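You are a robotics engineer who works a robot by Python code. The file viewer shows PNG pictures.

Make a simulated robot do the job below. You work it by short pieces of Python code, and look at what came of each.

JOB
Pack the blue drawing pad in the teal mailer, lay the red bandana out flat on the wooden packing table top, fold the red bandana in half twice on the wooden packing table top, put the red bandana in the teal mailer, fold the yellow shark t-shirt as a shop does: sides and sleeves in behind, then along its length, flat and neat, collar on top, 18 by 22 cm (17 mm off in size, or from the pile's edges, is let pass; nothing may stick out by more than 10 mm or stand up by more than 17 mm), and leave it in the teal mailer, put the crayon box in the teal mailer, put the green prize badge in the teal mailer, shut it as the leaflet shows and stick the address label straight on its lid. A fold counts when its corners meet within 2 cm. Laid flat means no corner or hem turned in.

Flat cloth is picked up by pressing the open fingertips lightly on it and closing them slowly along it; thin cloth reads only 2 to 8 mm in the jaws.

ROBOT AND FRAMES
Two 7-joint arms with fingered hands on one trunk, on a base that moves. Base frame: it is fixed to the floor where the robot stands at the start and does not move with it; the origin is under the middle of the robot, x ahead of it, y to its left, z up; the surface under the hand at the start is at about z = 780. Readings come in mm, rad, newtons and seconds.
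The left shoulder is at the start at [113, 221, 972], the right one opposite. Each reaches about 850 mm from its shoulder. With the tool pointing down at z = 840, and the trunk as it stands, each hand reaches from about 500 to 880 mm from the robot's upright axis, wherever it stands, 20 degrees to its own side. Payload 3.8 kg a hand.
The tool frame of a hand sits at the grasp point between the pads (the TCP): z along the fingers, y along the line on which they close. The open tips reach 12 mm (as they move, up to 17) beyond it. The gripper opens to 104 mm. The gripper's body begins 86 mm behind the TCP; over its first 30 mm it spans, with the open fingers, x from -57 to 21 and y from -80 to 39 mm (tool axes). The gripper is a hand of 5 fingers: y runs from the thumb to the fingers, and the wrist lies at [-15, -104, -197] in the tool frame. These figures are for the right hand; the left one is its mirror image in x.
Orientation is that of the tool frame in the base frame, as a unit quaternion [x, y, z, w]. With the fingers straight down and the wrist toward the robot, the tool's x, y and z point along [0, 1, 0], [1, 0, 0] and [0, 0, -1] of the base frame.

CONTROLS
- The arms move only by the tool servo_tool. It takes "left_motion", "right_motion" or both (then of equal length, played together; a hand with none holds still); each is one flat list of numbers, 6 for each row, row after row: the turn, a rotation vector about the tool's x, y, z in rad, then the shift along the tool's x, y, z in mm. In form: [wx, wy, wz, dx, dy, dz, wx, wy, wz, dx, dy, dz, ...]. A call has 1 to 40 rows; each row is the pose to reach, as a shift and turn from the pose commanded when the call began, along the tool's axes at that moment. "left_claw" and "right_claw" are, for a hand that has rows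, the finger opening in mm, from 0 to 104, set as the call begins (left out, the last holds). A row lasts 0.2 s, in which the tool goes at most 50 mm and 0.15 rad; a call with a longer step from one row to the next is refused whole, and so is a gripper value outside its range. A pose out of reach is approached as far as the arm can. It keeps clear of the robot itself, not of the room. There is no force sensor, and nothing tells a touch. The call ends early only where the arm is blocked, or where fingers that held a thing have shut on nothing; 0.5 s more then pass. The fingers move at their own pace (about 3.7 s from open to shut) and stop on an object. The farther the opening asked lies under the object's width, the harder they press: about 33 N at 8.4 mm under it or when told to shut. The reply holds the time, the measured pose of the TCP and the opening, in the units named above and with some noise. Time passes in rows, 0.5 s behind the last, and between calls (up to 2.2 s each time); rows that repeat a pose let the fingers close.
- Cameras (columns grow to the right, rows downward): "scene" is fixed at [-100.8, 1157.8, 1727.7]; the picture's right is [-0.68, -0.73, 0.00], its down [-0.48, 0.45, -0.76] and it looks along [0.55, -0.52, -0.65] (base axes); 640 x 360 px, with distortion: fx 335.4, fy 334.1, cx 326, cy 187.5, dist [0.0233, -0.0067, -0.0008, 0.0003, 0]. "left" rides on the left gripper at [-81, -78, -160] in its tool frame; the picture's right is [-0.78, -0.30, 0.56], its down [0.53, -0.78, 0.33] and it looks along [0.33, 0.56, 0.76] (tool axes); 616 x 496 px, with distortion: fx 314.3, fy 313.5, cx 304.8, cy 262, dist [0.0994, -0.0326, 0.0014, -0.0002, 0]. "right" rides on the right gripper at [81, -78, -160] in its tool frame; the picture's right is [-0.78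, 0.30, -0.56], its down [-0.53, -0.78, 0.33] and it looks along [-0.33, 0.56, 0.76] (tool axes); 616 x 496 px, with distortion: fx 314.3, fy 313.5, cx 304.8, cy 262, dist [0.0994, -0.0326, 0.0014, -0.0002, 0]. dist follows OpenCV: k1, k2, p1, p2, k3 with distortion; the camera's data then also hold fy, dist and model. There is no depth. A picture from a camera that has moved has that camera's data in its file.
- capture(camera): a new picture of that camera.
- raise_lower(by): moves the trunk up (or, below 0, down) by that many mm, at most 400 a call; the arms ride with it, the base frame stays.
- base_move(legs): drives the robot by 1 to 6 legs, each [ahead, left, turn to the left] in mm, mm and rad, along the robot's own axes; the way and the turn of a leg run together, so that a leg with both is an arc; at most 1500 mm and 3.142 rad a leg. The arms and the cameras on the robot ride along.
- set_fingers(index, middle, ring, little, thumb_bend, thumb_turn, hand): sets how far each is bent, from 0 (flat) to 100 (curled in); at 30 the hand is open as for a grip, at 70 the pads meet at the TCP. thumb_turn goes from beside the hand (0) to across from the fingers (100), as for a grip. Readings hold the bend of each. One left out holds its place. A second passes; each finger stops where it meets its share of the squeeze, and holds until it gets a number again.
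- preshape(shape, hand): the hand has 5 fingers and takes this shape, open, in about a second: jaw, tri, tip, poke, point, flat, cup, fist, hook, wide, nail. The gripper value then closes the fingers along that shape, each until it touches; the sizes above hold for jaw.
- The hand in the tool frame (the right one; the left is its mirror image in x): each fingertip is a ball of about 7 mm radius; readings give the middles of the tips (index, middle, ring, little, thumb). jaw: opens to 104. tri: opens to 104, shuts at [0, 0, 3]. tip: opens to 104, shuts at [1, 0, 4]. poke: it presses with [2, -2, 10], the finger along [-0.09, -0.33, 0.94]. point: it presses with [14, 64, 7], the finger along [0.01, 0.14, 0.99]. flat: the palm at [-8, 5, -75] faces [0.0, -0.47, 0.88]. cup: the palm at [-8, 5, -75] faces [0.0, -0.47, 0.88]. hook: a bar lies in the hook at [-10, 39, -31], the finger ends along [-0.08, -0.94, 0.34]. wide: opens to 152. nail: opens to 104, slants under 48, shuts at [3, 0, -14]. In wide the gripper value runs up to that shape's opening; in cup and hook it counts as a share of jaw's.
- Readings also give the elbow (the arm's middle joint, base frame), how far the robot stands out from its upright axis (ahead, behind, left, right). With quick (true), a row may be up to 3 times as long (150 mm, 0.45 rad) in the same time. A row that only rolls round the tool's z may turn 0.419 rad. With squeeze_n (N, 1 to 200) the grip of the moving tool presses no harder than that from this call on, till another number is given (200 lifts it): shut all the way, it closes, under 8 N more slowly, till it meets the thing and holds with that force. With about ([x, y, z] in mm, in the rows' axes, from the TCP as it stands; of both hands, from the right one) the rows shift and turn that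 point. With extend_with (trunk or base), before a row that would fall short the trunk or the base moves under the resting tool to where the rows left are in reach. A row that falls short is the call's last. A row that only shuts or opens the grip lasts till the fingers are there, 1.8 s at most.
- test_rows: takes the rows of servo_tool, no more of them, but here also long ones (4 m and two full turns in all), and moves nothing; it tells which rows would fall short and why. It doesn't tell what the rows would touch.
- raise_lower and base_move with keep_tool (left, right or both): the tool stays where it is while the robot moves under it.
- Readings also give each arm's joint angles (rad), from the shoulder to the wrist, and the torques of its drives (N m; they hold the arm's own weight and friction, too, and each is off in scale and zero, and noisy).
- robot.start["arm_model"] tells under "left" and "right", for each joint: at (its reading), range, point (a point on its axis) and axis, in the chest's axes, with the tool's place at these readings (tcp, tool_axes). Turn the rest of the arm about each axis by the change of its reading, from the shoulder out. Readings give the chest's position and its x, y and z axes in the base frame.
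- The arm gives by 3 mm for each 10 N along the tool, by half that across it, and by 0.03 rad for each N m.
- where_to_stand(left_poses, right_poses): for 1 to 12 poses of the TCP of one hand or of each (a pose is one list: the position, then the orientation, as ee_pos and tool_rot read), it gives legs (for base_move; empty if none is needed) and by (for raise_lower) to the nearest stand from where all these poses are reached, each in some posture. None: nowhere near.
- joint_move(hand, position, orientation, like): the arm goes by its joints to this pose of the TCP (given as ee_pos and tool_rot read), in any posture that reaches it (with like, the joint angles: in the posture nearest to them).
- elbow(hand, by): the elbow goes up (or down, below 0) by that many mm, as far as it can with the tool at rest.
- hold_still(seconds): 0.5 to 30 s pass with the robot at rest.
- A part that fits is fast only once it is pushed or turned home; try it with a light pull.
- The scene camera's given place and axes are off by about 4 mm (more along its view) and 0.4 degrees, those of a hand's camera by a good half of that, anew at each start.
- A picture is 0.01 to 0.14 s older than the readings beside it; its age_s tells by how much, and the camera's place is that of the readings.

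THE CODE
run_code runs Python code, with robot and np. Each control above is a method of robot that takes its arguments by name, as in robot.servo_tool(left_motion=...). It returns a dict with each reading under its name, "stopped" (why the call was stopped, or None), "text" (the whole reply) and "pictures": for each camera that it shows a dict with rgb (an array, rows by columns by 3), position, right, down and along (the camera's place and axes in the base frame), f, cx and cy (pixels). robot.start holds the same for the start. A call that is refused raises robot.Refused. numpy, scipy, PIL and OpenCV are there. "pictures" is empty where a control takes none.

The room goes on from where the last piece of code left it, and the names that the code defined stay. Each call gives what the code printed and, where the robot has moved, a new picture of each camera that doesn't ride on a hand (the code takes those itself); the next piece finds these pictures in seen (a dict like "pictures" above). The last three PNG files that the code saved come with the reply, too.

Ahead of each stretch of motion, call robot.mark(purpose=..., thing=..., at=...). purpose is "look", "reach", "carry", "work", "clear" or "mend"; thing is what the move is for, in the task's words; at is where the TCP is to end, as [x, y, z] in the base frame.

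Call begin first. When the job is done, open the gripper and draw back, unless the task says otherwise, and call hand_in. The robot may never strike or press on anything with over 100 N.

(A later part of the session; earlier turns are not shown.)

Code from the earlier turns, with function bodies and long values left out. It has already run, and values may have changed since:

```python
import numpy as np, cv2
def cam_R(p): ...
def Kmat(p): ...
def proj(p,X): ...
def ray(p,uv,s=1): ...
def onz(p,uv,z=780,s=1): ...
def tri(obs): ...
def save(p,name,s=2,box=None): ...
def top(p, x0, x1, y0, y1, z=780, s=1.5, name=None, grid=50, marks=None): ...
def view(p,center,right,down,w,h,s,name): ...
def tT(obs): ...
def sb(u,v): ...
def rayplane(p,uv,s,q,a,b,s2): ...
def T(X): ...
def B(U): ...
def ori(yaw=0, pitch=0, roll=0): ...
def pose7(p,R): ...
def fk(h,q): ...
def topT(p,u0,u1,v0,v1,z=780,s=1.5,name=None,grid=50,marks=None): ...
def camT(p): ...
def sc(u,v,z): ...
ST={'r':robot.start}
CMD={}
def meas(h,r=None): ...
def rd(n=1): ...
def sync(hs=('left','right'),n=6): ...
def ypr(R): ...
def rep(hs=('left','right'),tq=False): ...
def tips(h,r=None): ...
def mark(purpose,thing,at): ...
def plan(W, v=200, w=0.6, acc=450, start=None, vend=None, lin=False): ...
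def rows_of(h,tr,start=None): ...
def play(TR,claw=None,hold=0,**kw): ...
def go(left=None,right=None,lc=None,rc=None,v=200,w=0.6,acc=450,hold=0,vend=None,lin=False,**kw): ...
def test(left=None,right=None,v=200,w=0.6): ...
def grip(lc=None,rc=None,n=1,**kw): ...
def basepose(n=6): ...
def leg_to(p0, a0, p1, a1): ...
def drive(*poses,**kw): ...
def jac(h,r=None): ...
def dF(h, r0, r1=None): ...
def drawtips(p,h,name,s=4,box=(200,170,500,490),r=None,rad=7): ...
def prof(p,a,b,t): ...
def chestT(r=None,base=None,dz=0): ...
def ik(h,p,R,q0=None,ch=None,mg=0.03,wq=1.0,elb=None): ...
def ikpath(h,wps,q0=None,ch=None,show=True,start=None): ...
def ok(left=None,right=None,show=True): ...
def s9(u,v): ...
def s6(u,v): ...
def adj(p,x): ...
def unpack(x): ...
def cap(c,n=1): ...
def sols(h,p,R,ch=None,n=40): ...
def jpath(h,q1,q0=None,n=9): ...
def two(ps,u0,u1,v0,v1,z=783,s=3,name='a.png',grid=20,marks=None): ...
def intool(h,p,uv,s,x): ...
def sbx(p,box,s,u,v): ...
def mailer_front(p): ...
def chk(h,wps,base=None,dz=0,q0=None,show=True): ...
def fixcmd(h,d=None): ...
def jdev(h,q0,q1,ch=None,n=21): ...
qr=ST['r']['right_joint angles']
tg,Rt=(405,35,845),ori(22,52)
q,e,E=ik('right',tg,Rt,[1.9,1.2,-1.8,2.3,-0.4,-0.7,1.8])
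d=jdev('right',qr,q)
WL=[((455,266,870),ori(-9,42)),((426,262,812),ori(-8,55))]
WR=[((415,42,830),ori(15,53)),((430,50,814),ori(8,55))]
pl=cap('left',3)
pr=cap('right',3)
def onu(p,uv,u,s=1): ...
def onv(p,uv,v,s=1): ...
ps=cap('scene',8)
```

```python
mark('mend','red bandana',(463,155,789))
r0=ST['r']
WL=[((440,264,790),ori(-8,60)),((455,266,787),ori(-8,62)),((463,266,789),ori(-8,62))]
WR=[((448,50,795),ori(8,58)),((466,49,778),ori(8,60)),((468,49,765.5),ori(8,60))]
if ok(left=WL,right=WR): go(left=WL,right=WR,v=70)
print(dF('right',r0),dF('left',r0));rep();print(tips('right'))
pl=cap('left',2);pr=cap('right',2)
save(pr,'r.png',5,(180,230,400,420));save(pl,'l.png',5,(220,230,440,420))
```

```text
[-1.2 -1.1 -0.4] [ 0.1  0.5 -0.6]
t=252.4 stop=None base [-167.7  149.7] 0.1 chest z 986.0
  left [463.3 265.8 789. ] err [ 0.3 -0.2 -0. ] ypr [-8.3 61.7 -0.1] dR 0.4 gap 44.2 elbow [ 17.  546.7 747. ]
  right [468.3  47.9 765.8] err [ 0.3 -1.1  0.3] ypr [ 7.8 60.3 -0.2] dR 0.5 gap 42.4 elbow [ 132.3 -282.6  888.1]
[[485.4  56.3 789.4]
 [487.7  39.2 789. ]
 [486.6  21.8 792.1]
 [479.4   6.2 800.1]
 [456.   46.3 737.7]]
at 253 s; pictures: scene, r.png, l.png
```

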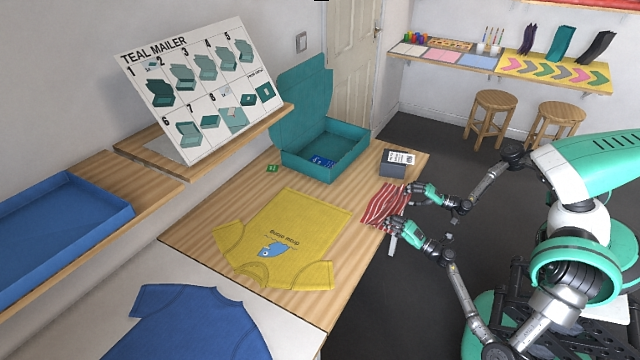

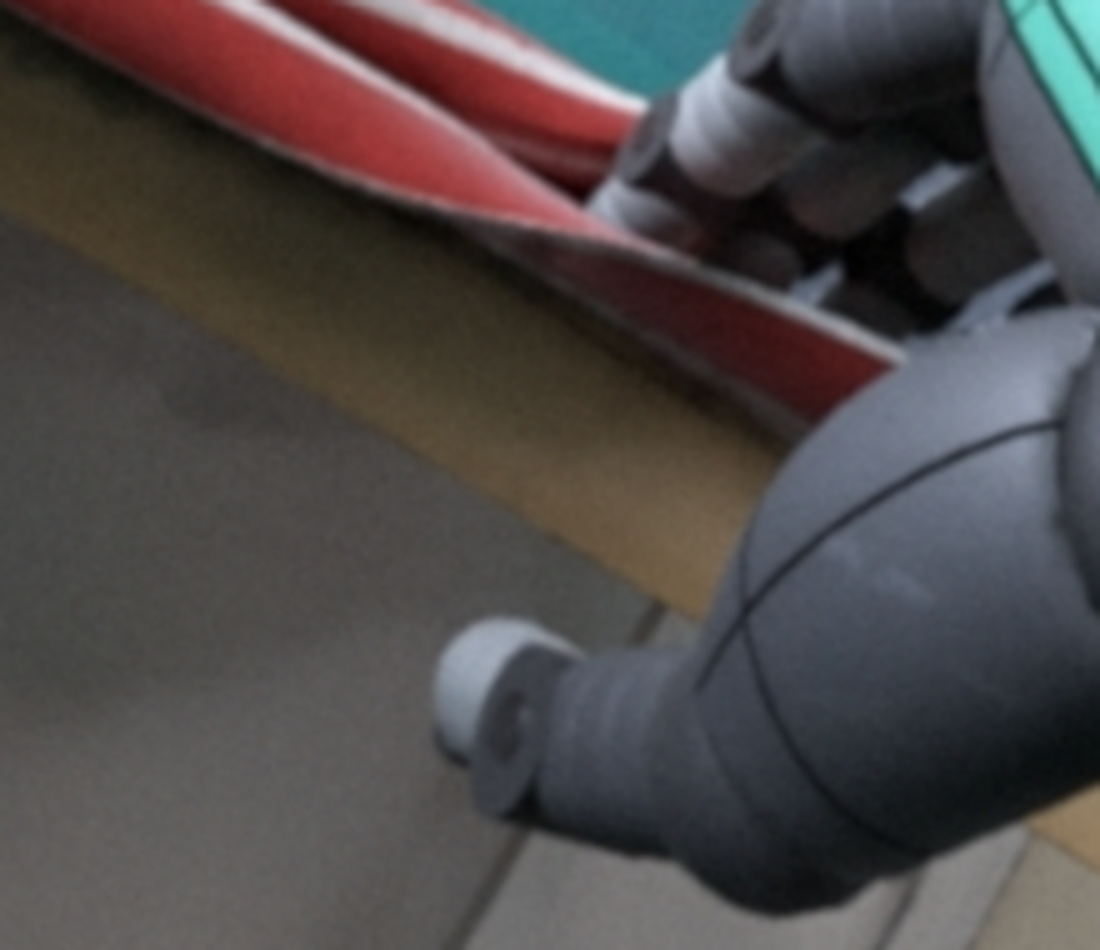

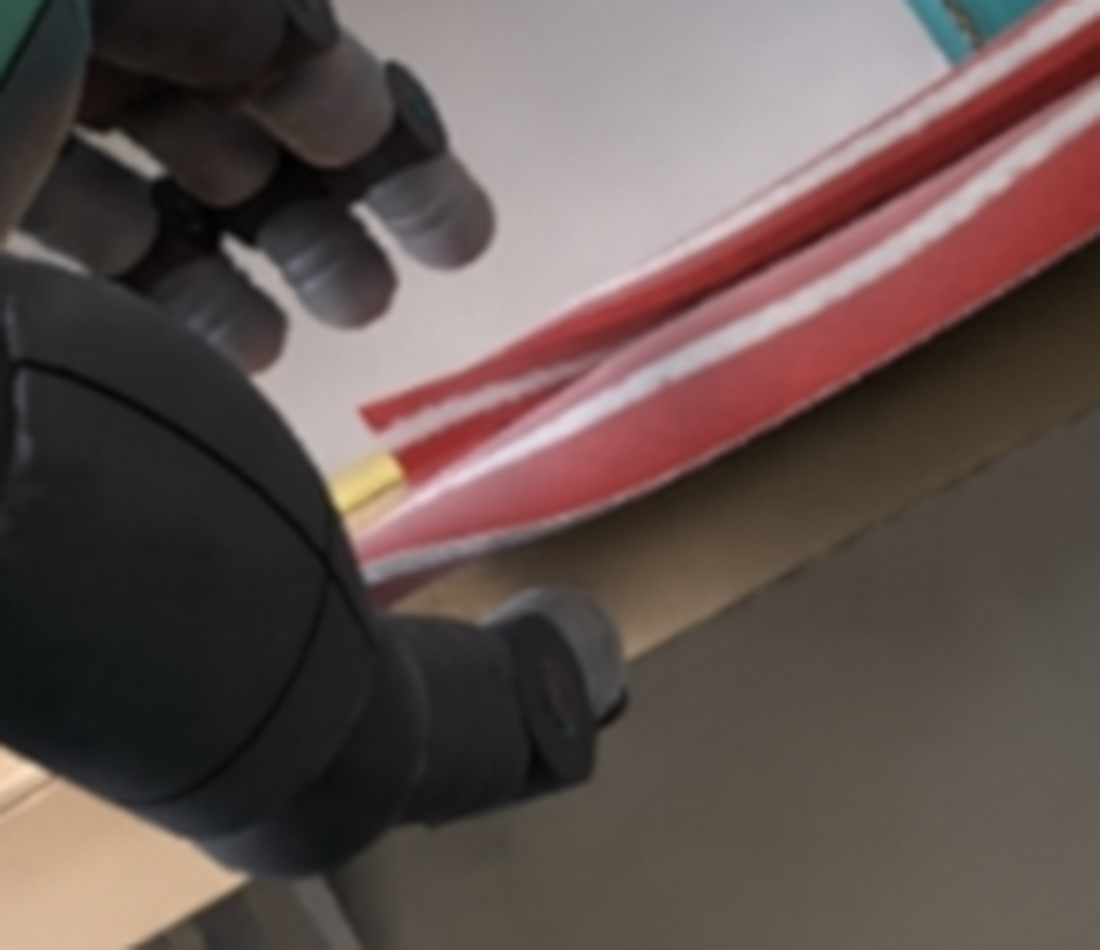

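```python
r0=ST['r']
go(right=[((467,49,762.5),ori(8,60)),((455,49,762.5),ori(8,60))],v=40,lin=True)
print(dF('right',r0));pa=cap('right',2)
WR=[((456,49,776),ori(8,61)),((462,49,790),ori(8,62))];WL=[CMD['left'],CMD['left']]
go(left=WL,right=WR,lc=0,rc=0,v=40,hold=5,squeeze_n=25)
rep();print(np.array(ST['r']['right_fingertips']),np.array(ST['r']['left_fingertips']))
pl=cap('left',2);pr=cap('right',2)
save(pa,'a.png',4,(180,230,400,420));save(pr,'r.png',5,(180,230,400,420));save(pl,'l.png',5,(220,230,440,420))
```

```text
[0.1 0.6 2.1]
t=256.3 stop=None base [-167.7  149.7] 0.1 chest z 986.0
  left [463.3 265.3 789. ] err [ 0.3 -0.7 -0. ] ypr [-8.2 61.7  0. ] dR 0.4 gap 0.0 elbow [ 17.  546.7 747. ]
  right [461.9  48.5 790.4] err [-0.1 -0.5  0.4] ypr [ 7.8 62.2  0.1] dR 0.3 gap 0.0 elbow [ 129.8 -287.   894.9]
[[  7.2   2.8   4.5]
 [-10.7   4.2   4.8]
 [-28.1  -0.8  -0.2]
 [-42.9   1.9 -12.3]
 [ -1.1  -6.1   3.2]] [[ -6.3   1.9   4.2]
 [  9.7   2.8   5.4]
 [ 28.5   0.1  -0.4]
 [ 43.3   0.5 -11.7]
 [ -0.8  -9.4   4.2]]
at 257 s; pictures: scene, a.png, r.png, l.png
```

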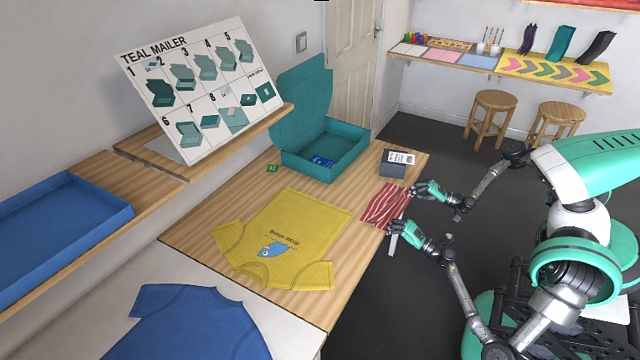

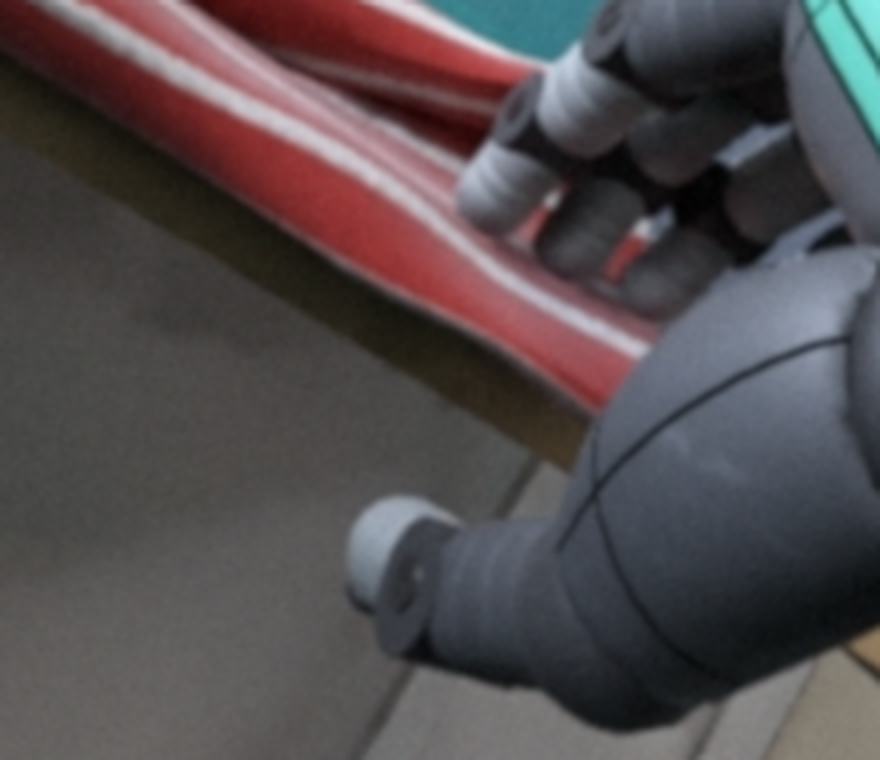

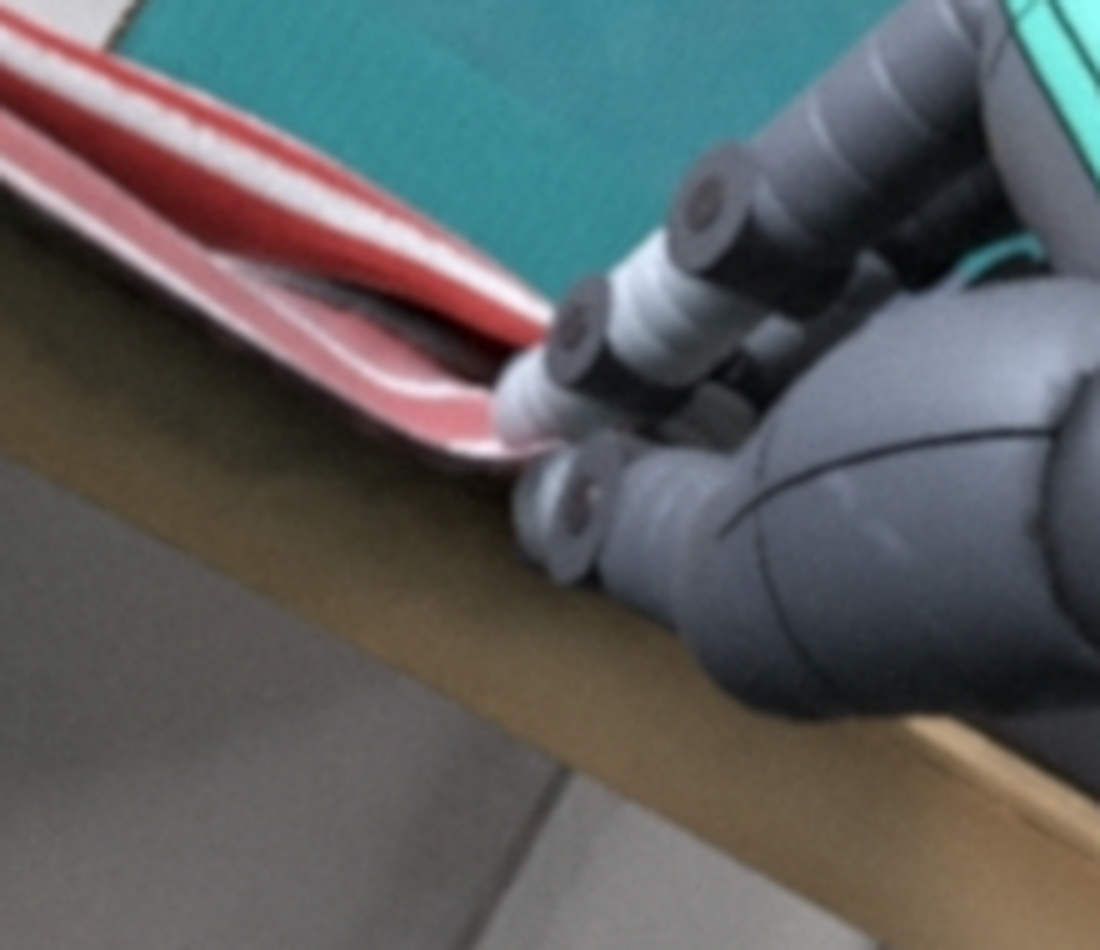

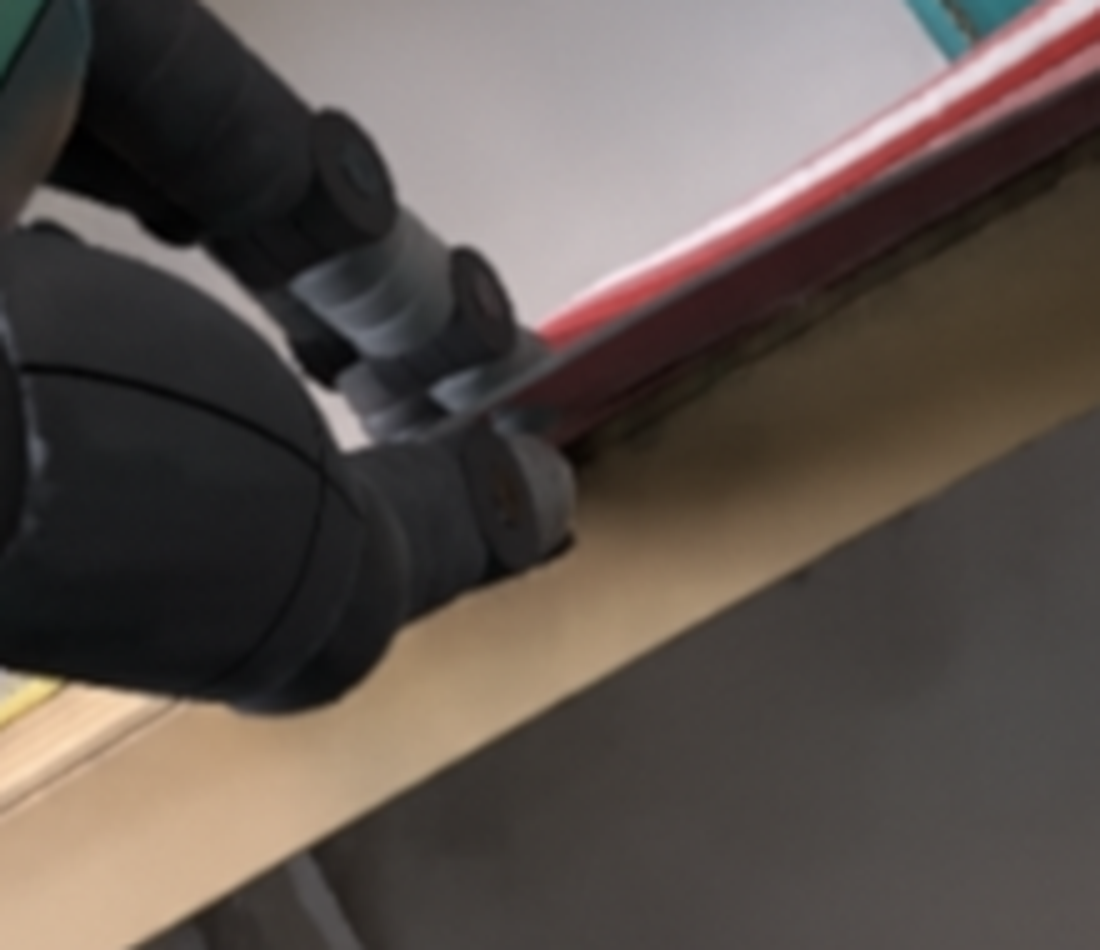

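```python
mark('mend','red bandana',(680,155,945))
path=[(468,830,55),(510,900,40),(590,948,28),(680,948,22)]
WL=[((u,v,z),ori(-8,p)) for (u,z,p),v in zip(path,[266,265,262,260])];WR=[((u,v,z+1),ori(8,p)) for (u,z,p),v in zip(path,[48,46,42,40])]
if ok(left=WL,right=WR): go(left=WL,right=WR,v=200,hold=4)
pl=cap('left',2);pr=cap('right',2);ps=cap('scene',6);rep(tq=True)
save(pl,'l.png',2);save(pr,'r.png',2);save(ps,'s.png',7,(310,120,450,240))
```

```text
t=259.7 stop=None base [-167.7  149.7] 0.1 chest z 986.3
  left [680.4 259.7 948.1] err [ 0.4 -0.3  0.1] ypr [-8. 22.  0.] dR 0.0 gap 0.0 elbow [236.1 410.8 953. ]
     q [1.8, 0.2, -0.74, 0.9, 0.58, -1.08, 0.32] tq [19.67, -0.78, 3.91, 4.62, -0.39, 0.99, 0.02] bend [70.0, 70.0, 72.0, 72.0, 70.0, 100.0]
  right [679.8  38.3 950.3] err [-0.2 -1.7  1.3] ypr [ 8.  22.3 -0.2] dR 0.3 gap 0.0 elbow [ 225.  -147.4 1026. ]
     q [2.13, 0.37, -1.52, 0.92, 1.13, -0.85, 0.58] tq [18.9, -0.28, 6.65, 0.19, -0.42, 0.98, 0.1] bend [69.0, 70.0, 72.0, 72.0, 70.0, 100.0]
at 260 s; pictures: scene, l.png, r.png, s.png
```

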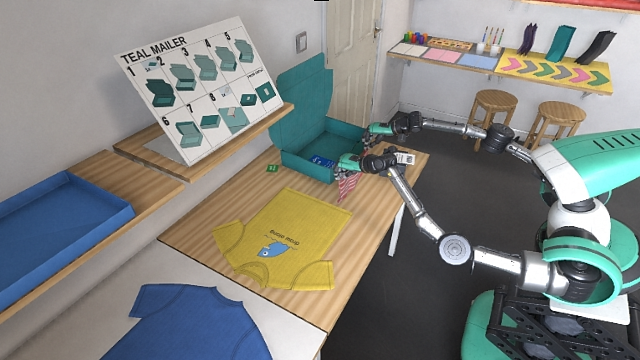

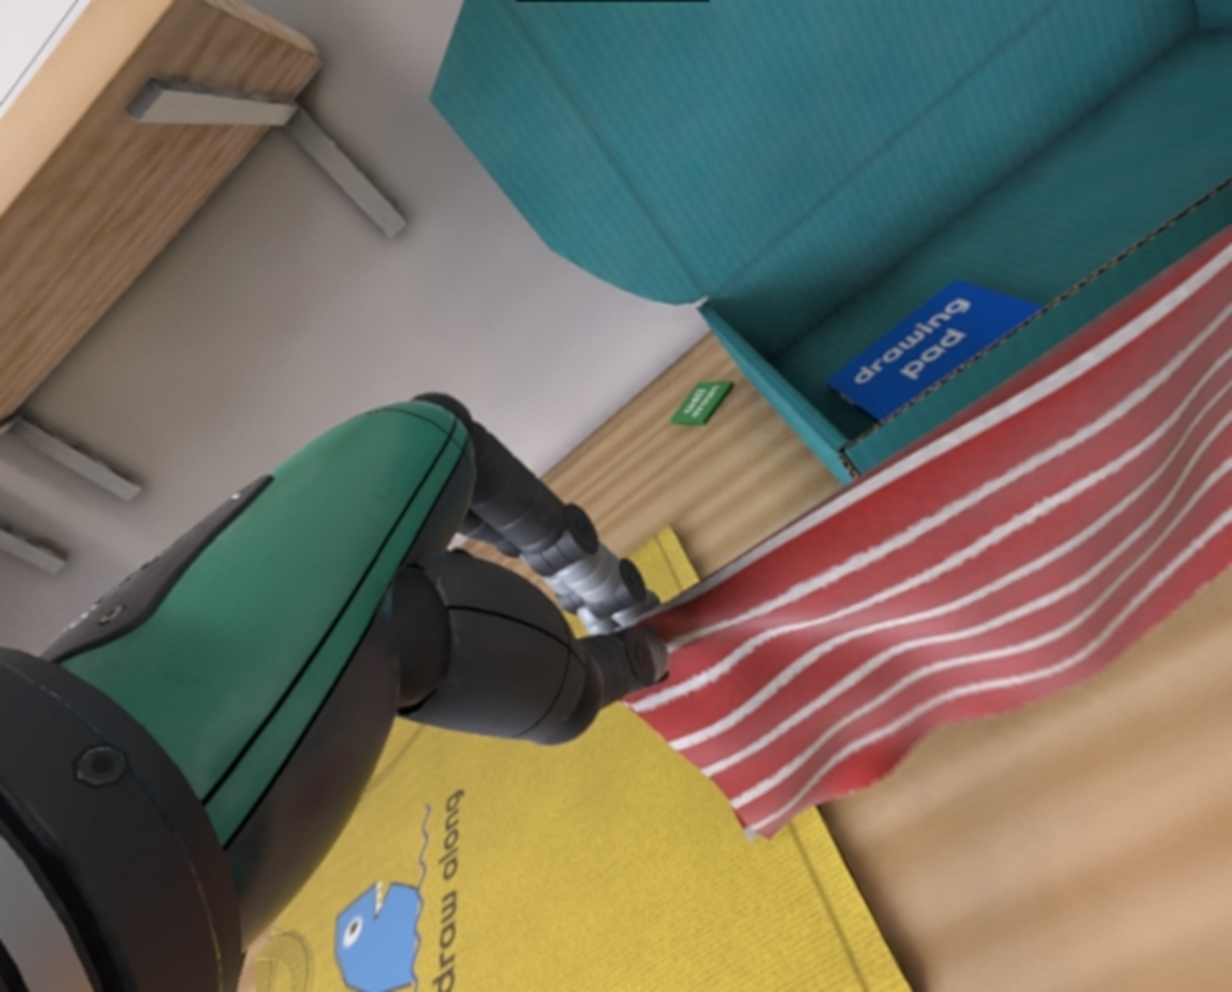

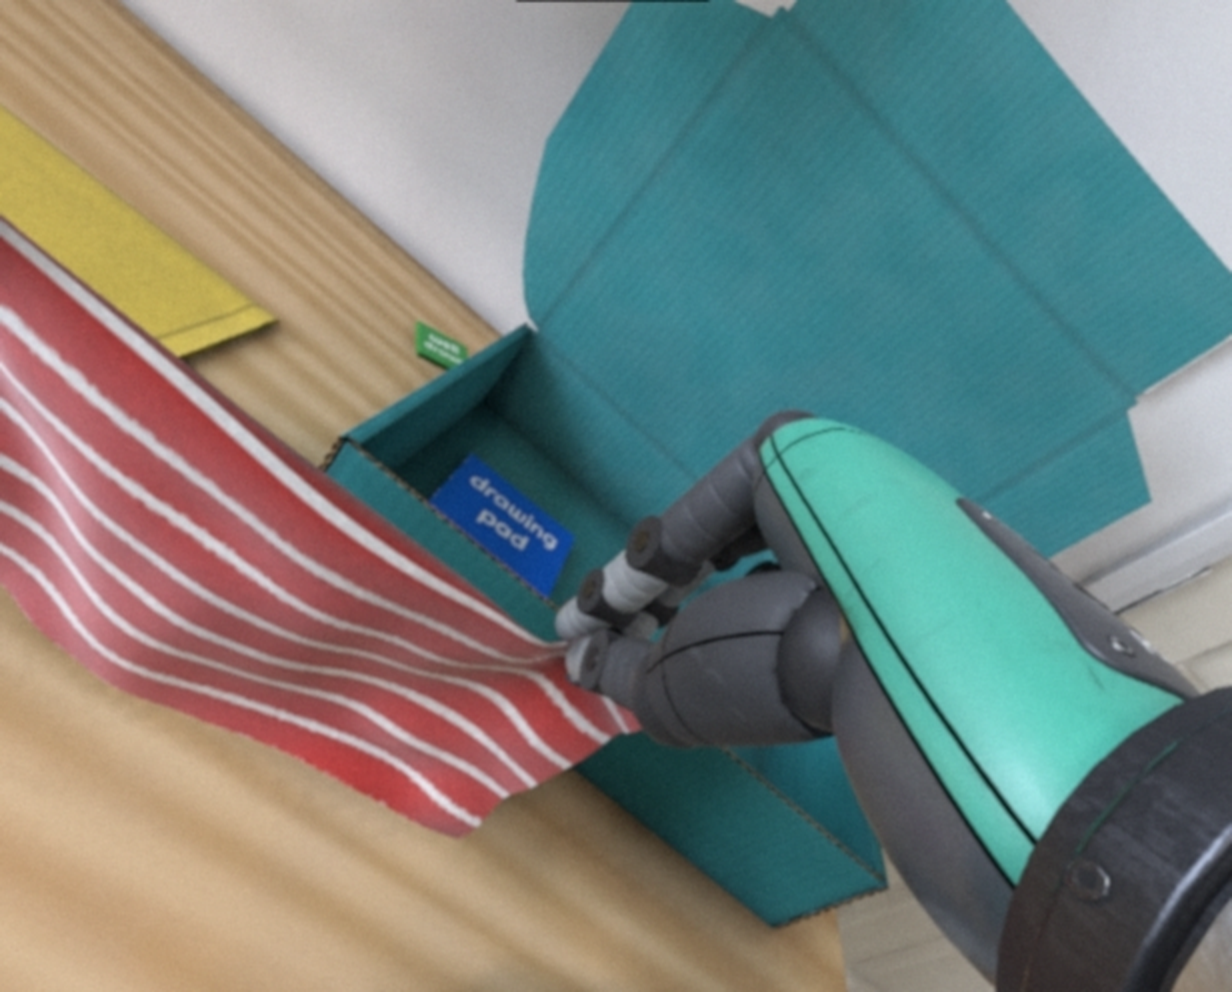

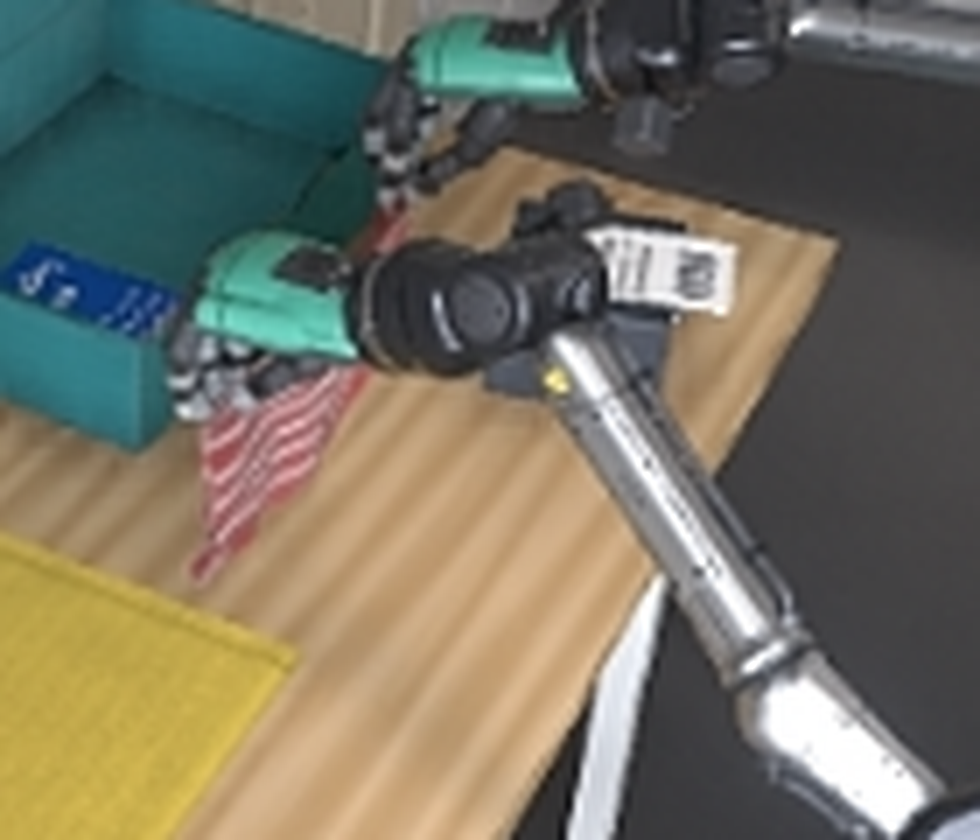

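```python
mark('work','red bandana',(476,165,797))
path=[(672,4,908,24),(635,10,872,30),(560,15,838,42),(502,16,809,50),(476,16,797,52)]
WL=[((u,261+d,z),ori(-8,p)) for u,d,z,p in path];WR=[((u-6,40+d,z+1),ori(8,p)) for u,d,z,p in path]
if ok(left=WL,right=WR): go(left=WL,right=WR,v=150,hold=1)
pl=cap('left',2);pr=cap('right',2);ps=cap('scene',6);rep()
save(pl,'l.png',2);save(pr,'r.png',2);save(ps,'s.png',10,(345,165,445,255))
```

```text
t=262.9 stop=None base [-167.7  149.7] 0.1 chest z 985.6
  left [474.7 275.4 798.2] err [-1.3 -1.6  1.2] ypr [-8.  52.  -0.4] dR 0.4 gap 0.0 elbow [ 37.3 550.7 757.2]
  right [469.8  56.  798.7] err [-0.2  0.   0.7] ypr [ 7.9 52.3 -0. ] dR 0.3 gap 0.0 elbow [ 132.6 -288.1  905. ]
at 263 s; pictures: scene, l.png, r.png, s.png
```

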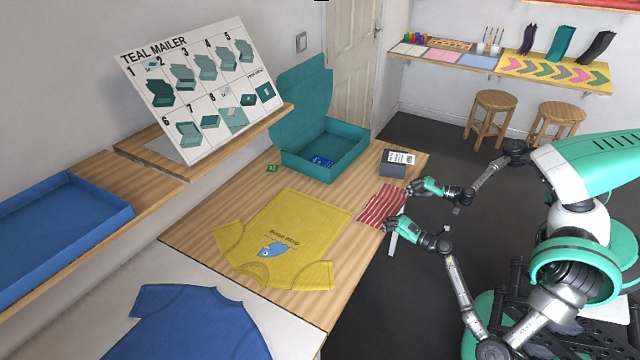

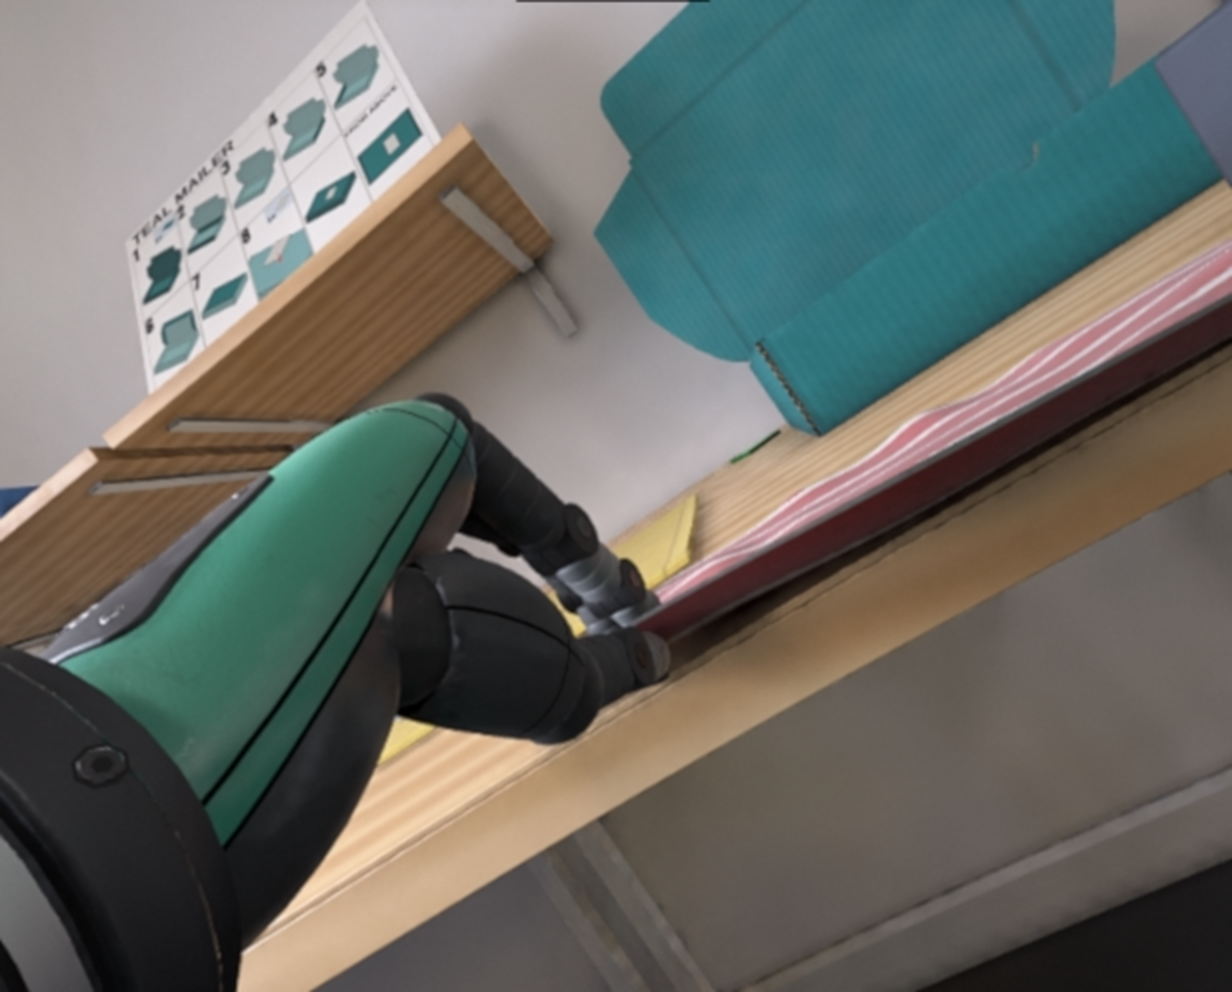

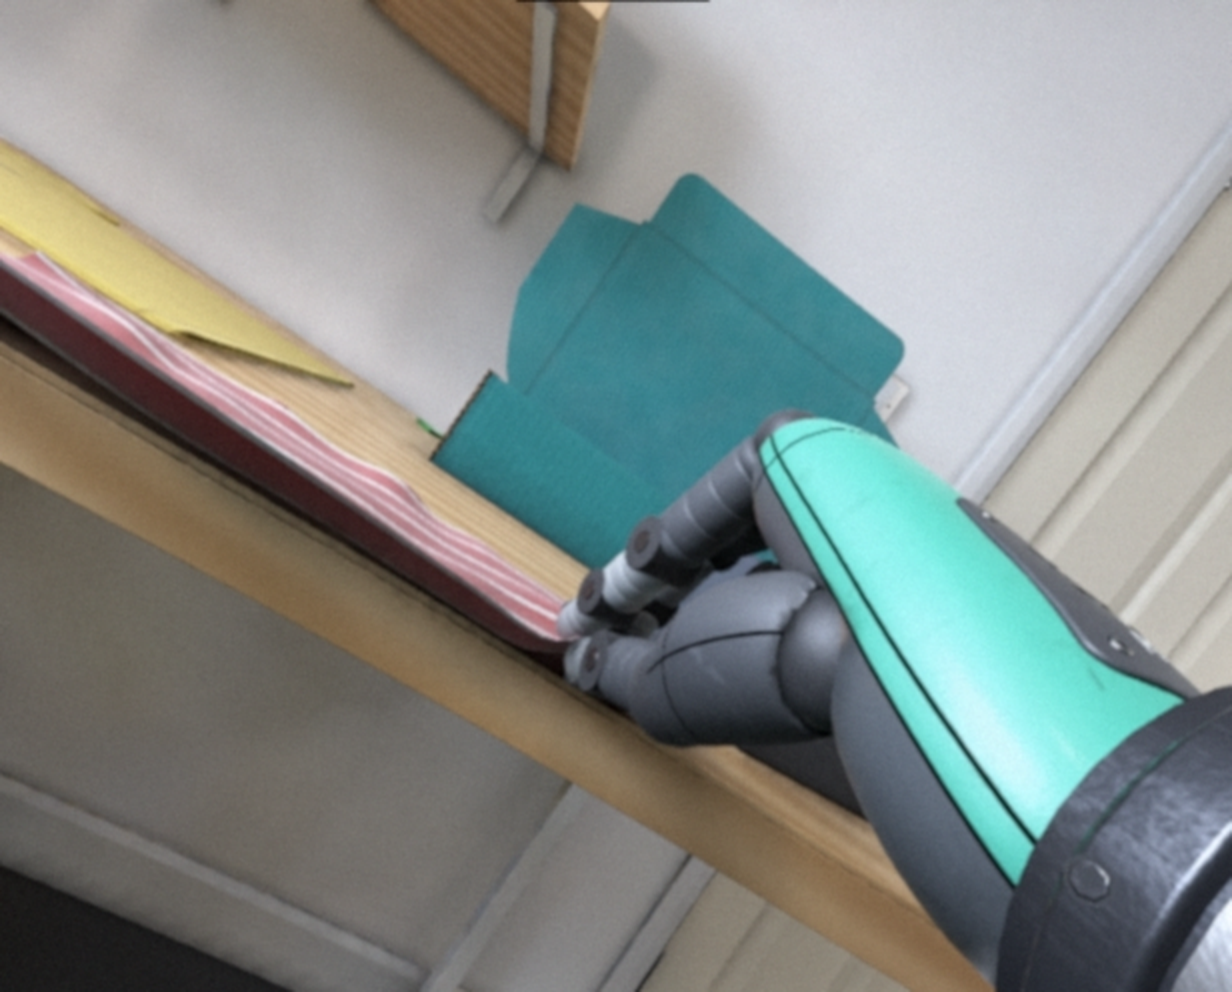

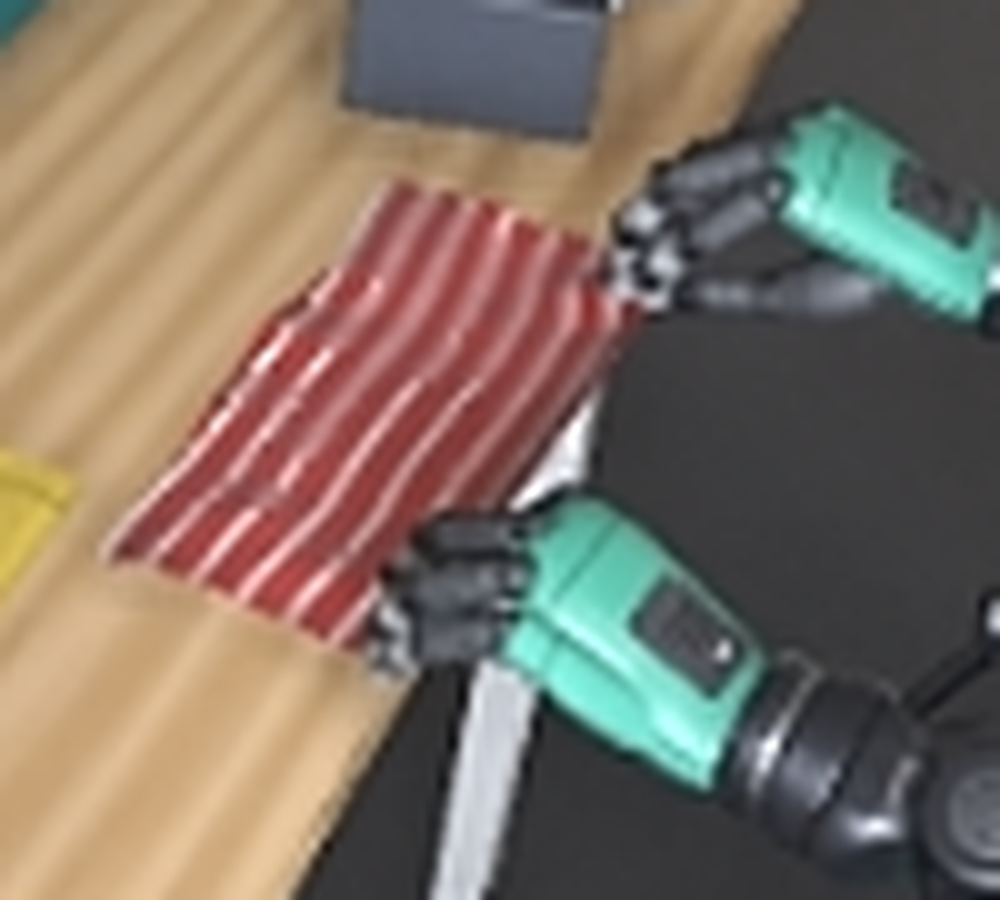

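```python
mark('clear','red bandana',(440,165,800))
WL=[((470,277,797),ori(-8,52)),((440,279,795),ori(-8,52))];WR=[((464,56,798),ori(8,52)),((436,54,796),ori(8,52))]
go(left=WL,right=WR,lc=30,rc=30,v=30,acc=40)
mark('reach','red bandana',(530,166,850))
WL=[((425,285,850),ori(-20,40)),((480,250,885),ori(-55,18)),((530,170,865),ori(-90,0))]
WR=[((415,20,835),ori(12,45)),((410,-30,880),ori(18,35)),((420,-70,905),ori(25,28))]
if ok(left=WL,right=WR): go(left=WL,right=WR,lc=62,v=200,w=0.7)
pl=cap('left',3);pr=cap('right',3);ps=cap('scene',6);rep(tq=True)
save(pl,'l.png',2);save(pr,'r.png',2)
two([pl,pr],430,640,0,330,783,2.2,'t.png',50,[t[:2] for t in tips('left')])
```

```text
t=269.5 stop=None base [-167.7  149.7] 0.1 chest z 985.3
  left [529.4 169.5 865.4] err [-0.6 -0.5  0.4] ypr [-90.2   0.2  -0.3] dR 0.4 gap 60.8 elbow [239.3 368.6 984. ]
     q [1.93, 0.07, -0.95, 0.54, 1.61, -1.59, -1.1] tq [19.09, -1.31, 3.36, 3.25, 0.56, 0.45, -0.02] bend [46.0, 46.0, 46.0, 46.0, 47.0, 100.0]
  right [419.  -70.2 905.3] err [-1.  -0.2  0.3] ypr [24.6 28.4  0. ] dR 0.6 gap 30.4 elbow [  -2.4 -359.   978. ]
     q [2.03, 1.5, -1.46, 2.23, 1.21, -0.65, 0.53] tq [8.31, -1.08, 8.03, -0.01, -0.36, 1.04, 0.21] bend [58.0, 59.0, 59.0, 58.0, 58.0, 100.0]
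at 269 s; pictures: scene, r.png, t.png, t.png
```

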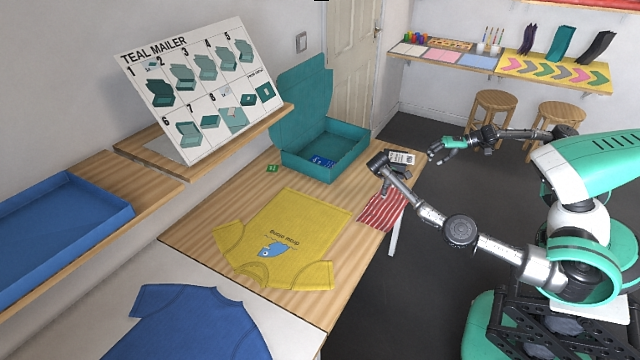

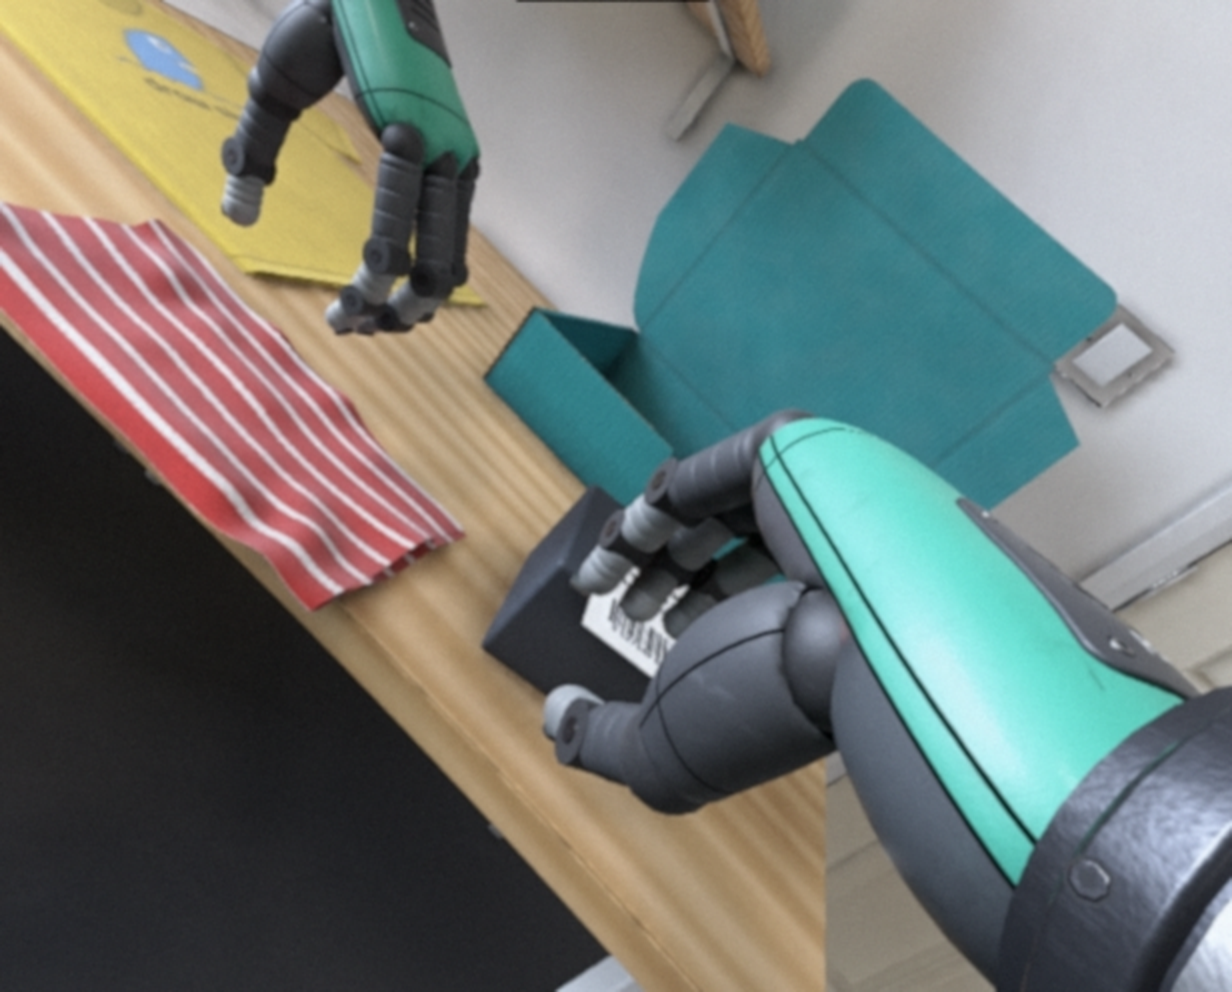

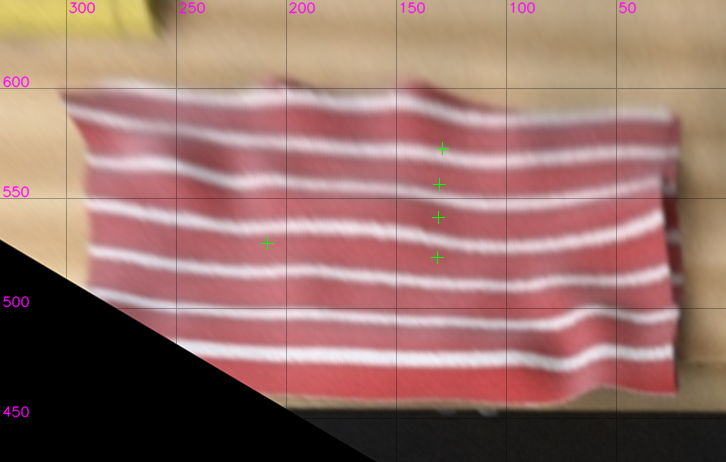

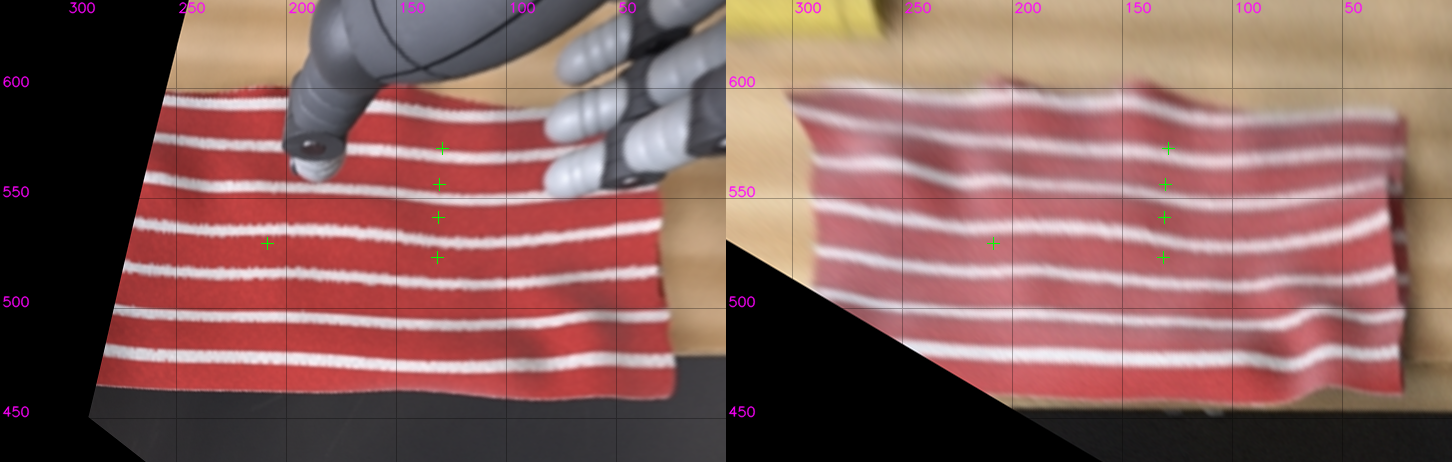

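```python
topT(ps,430,640,0,330,783,3.2,'t.png',50);save(ps,'s.png',10,(345,165,445,255))
print(T(onz(pl,(0,0),783,2)))
save(pl,'l.png',2)
```

```text
[-17626.2  42558.8    783. ]
at 269 s; pictures: t.png, s.png, l.png
```

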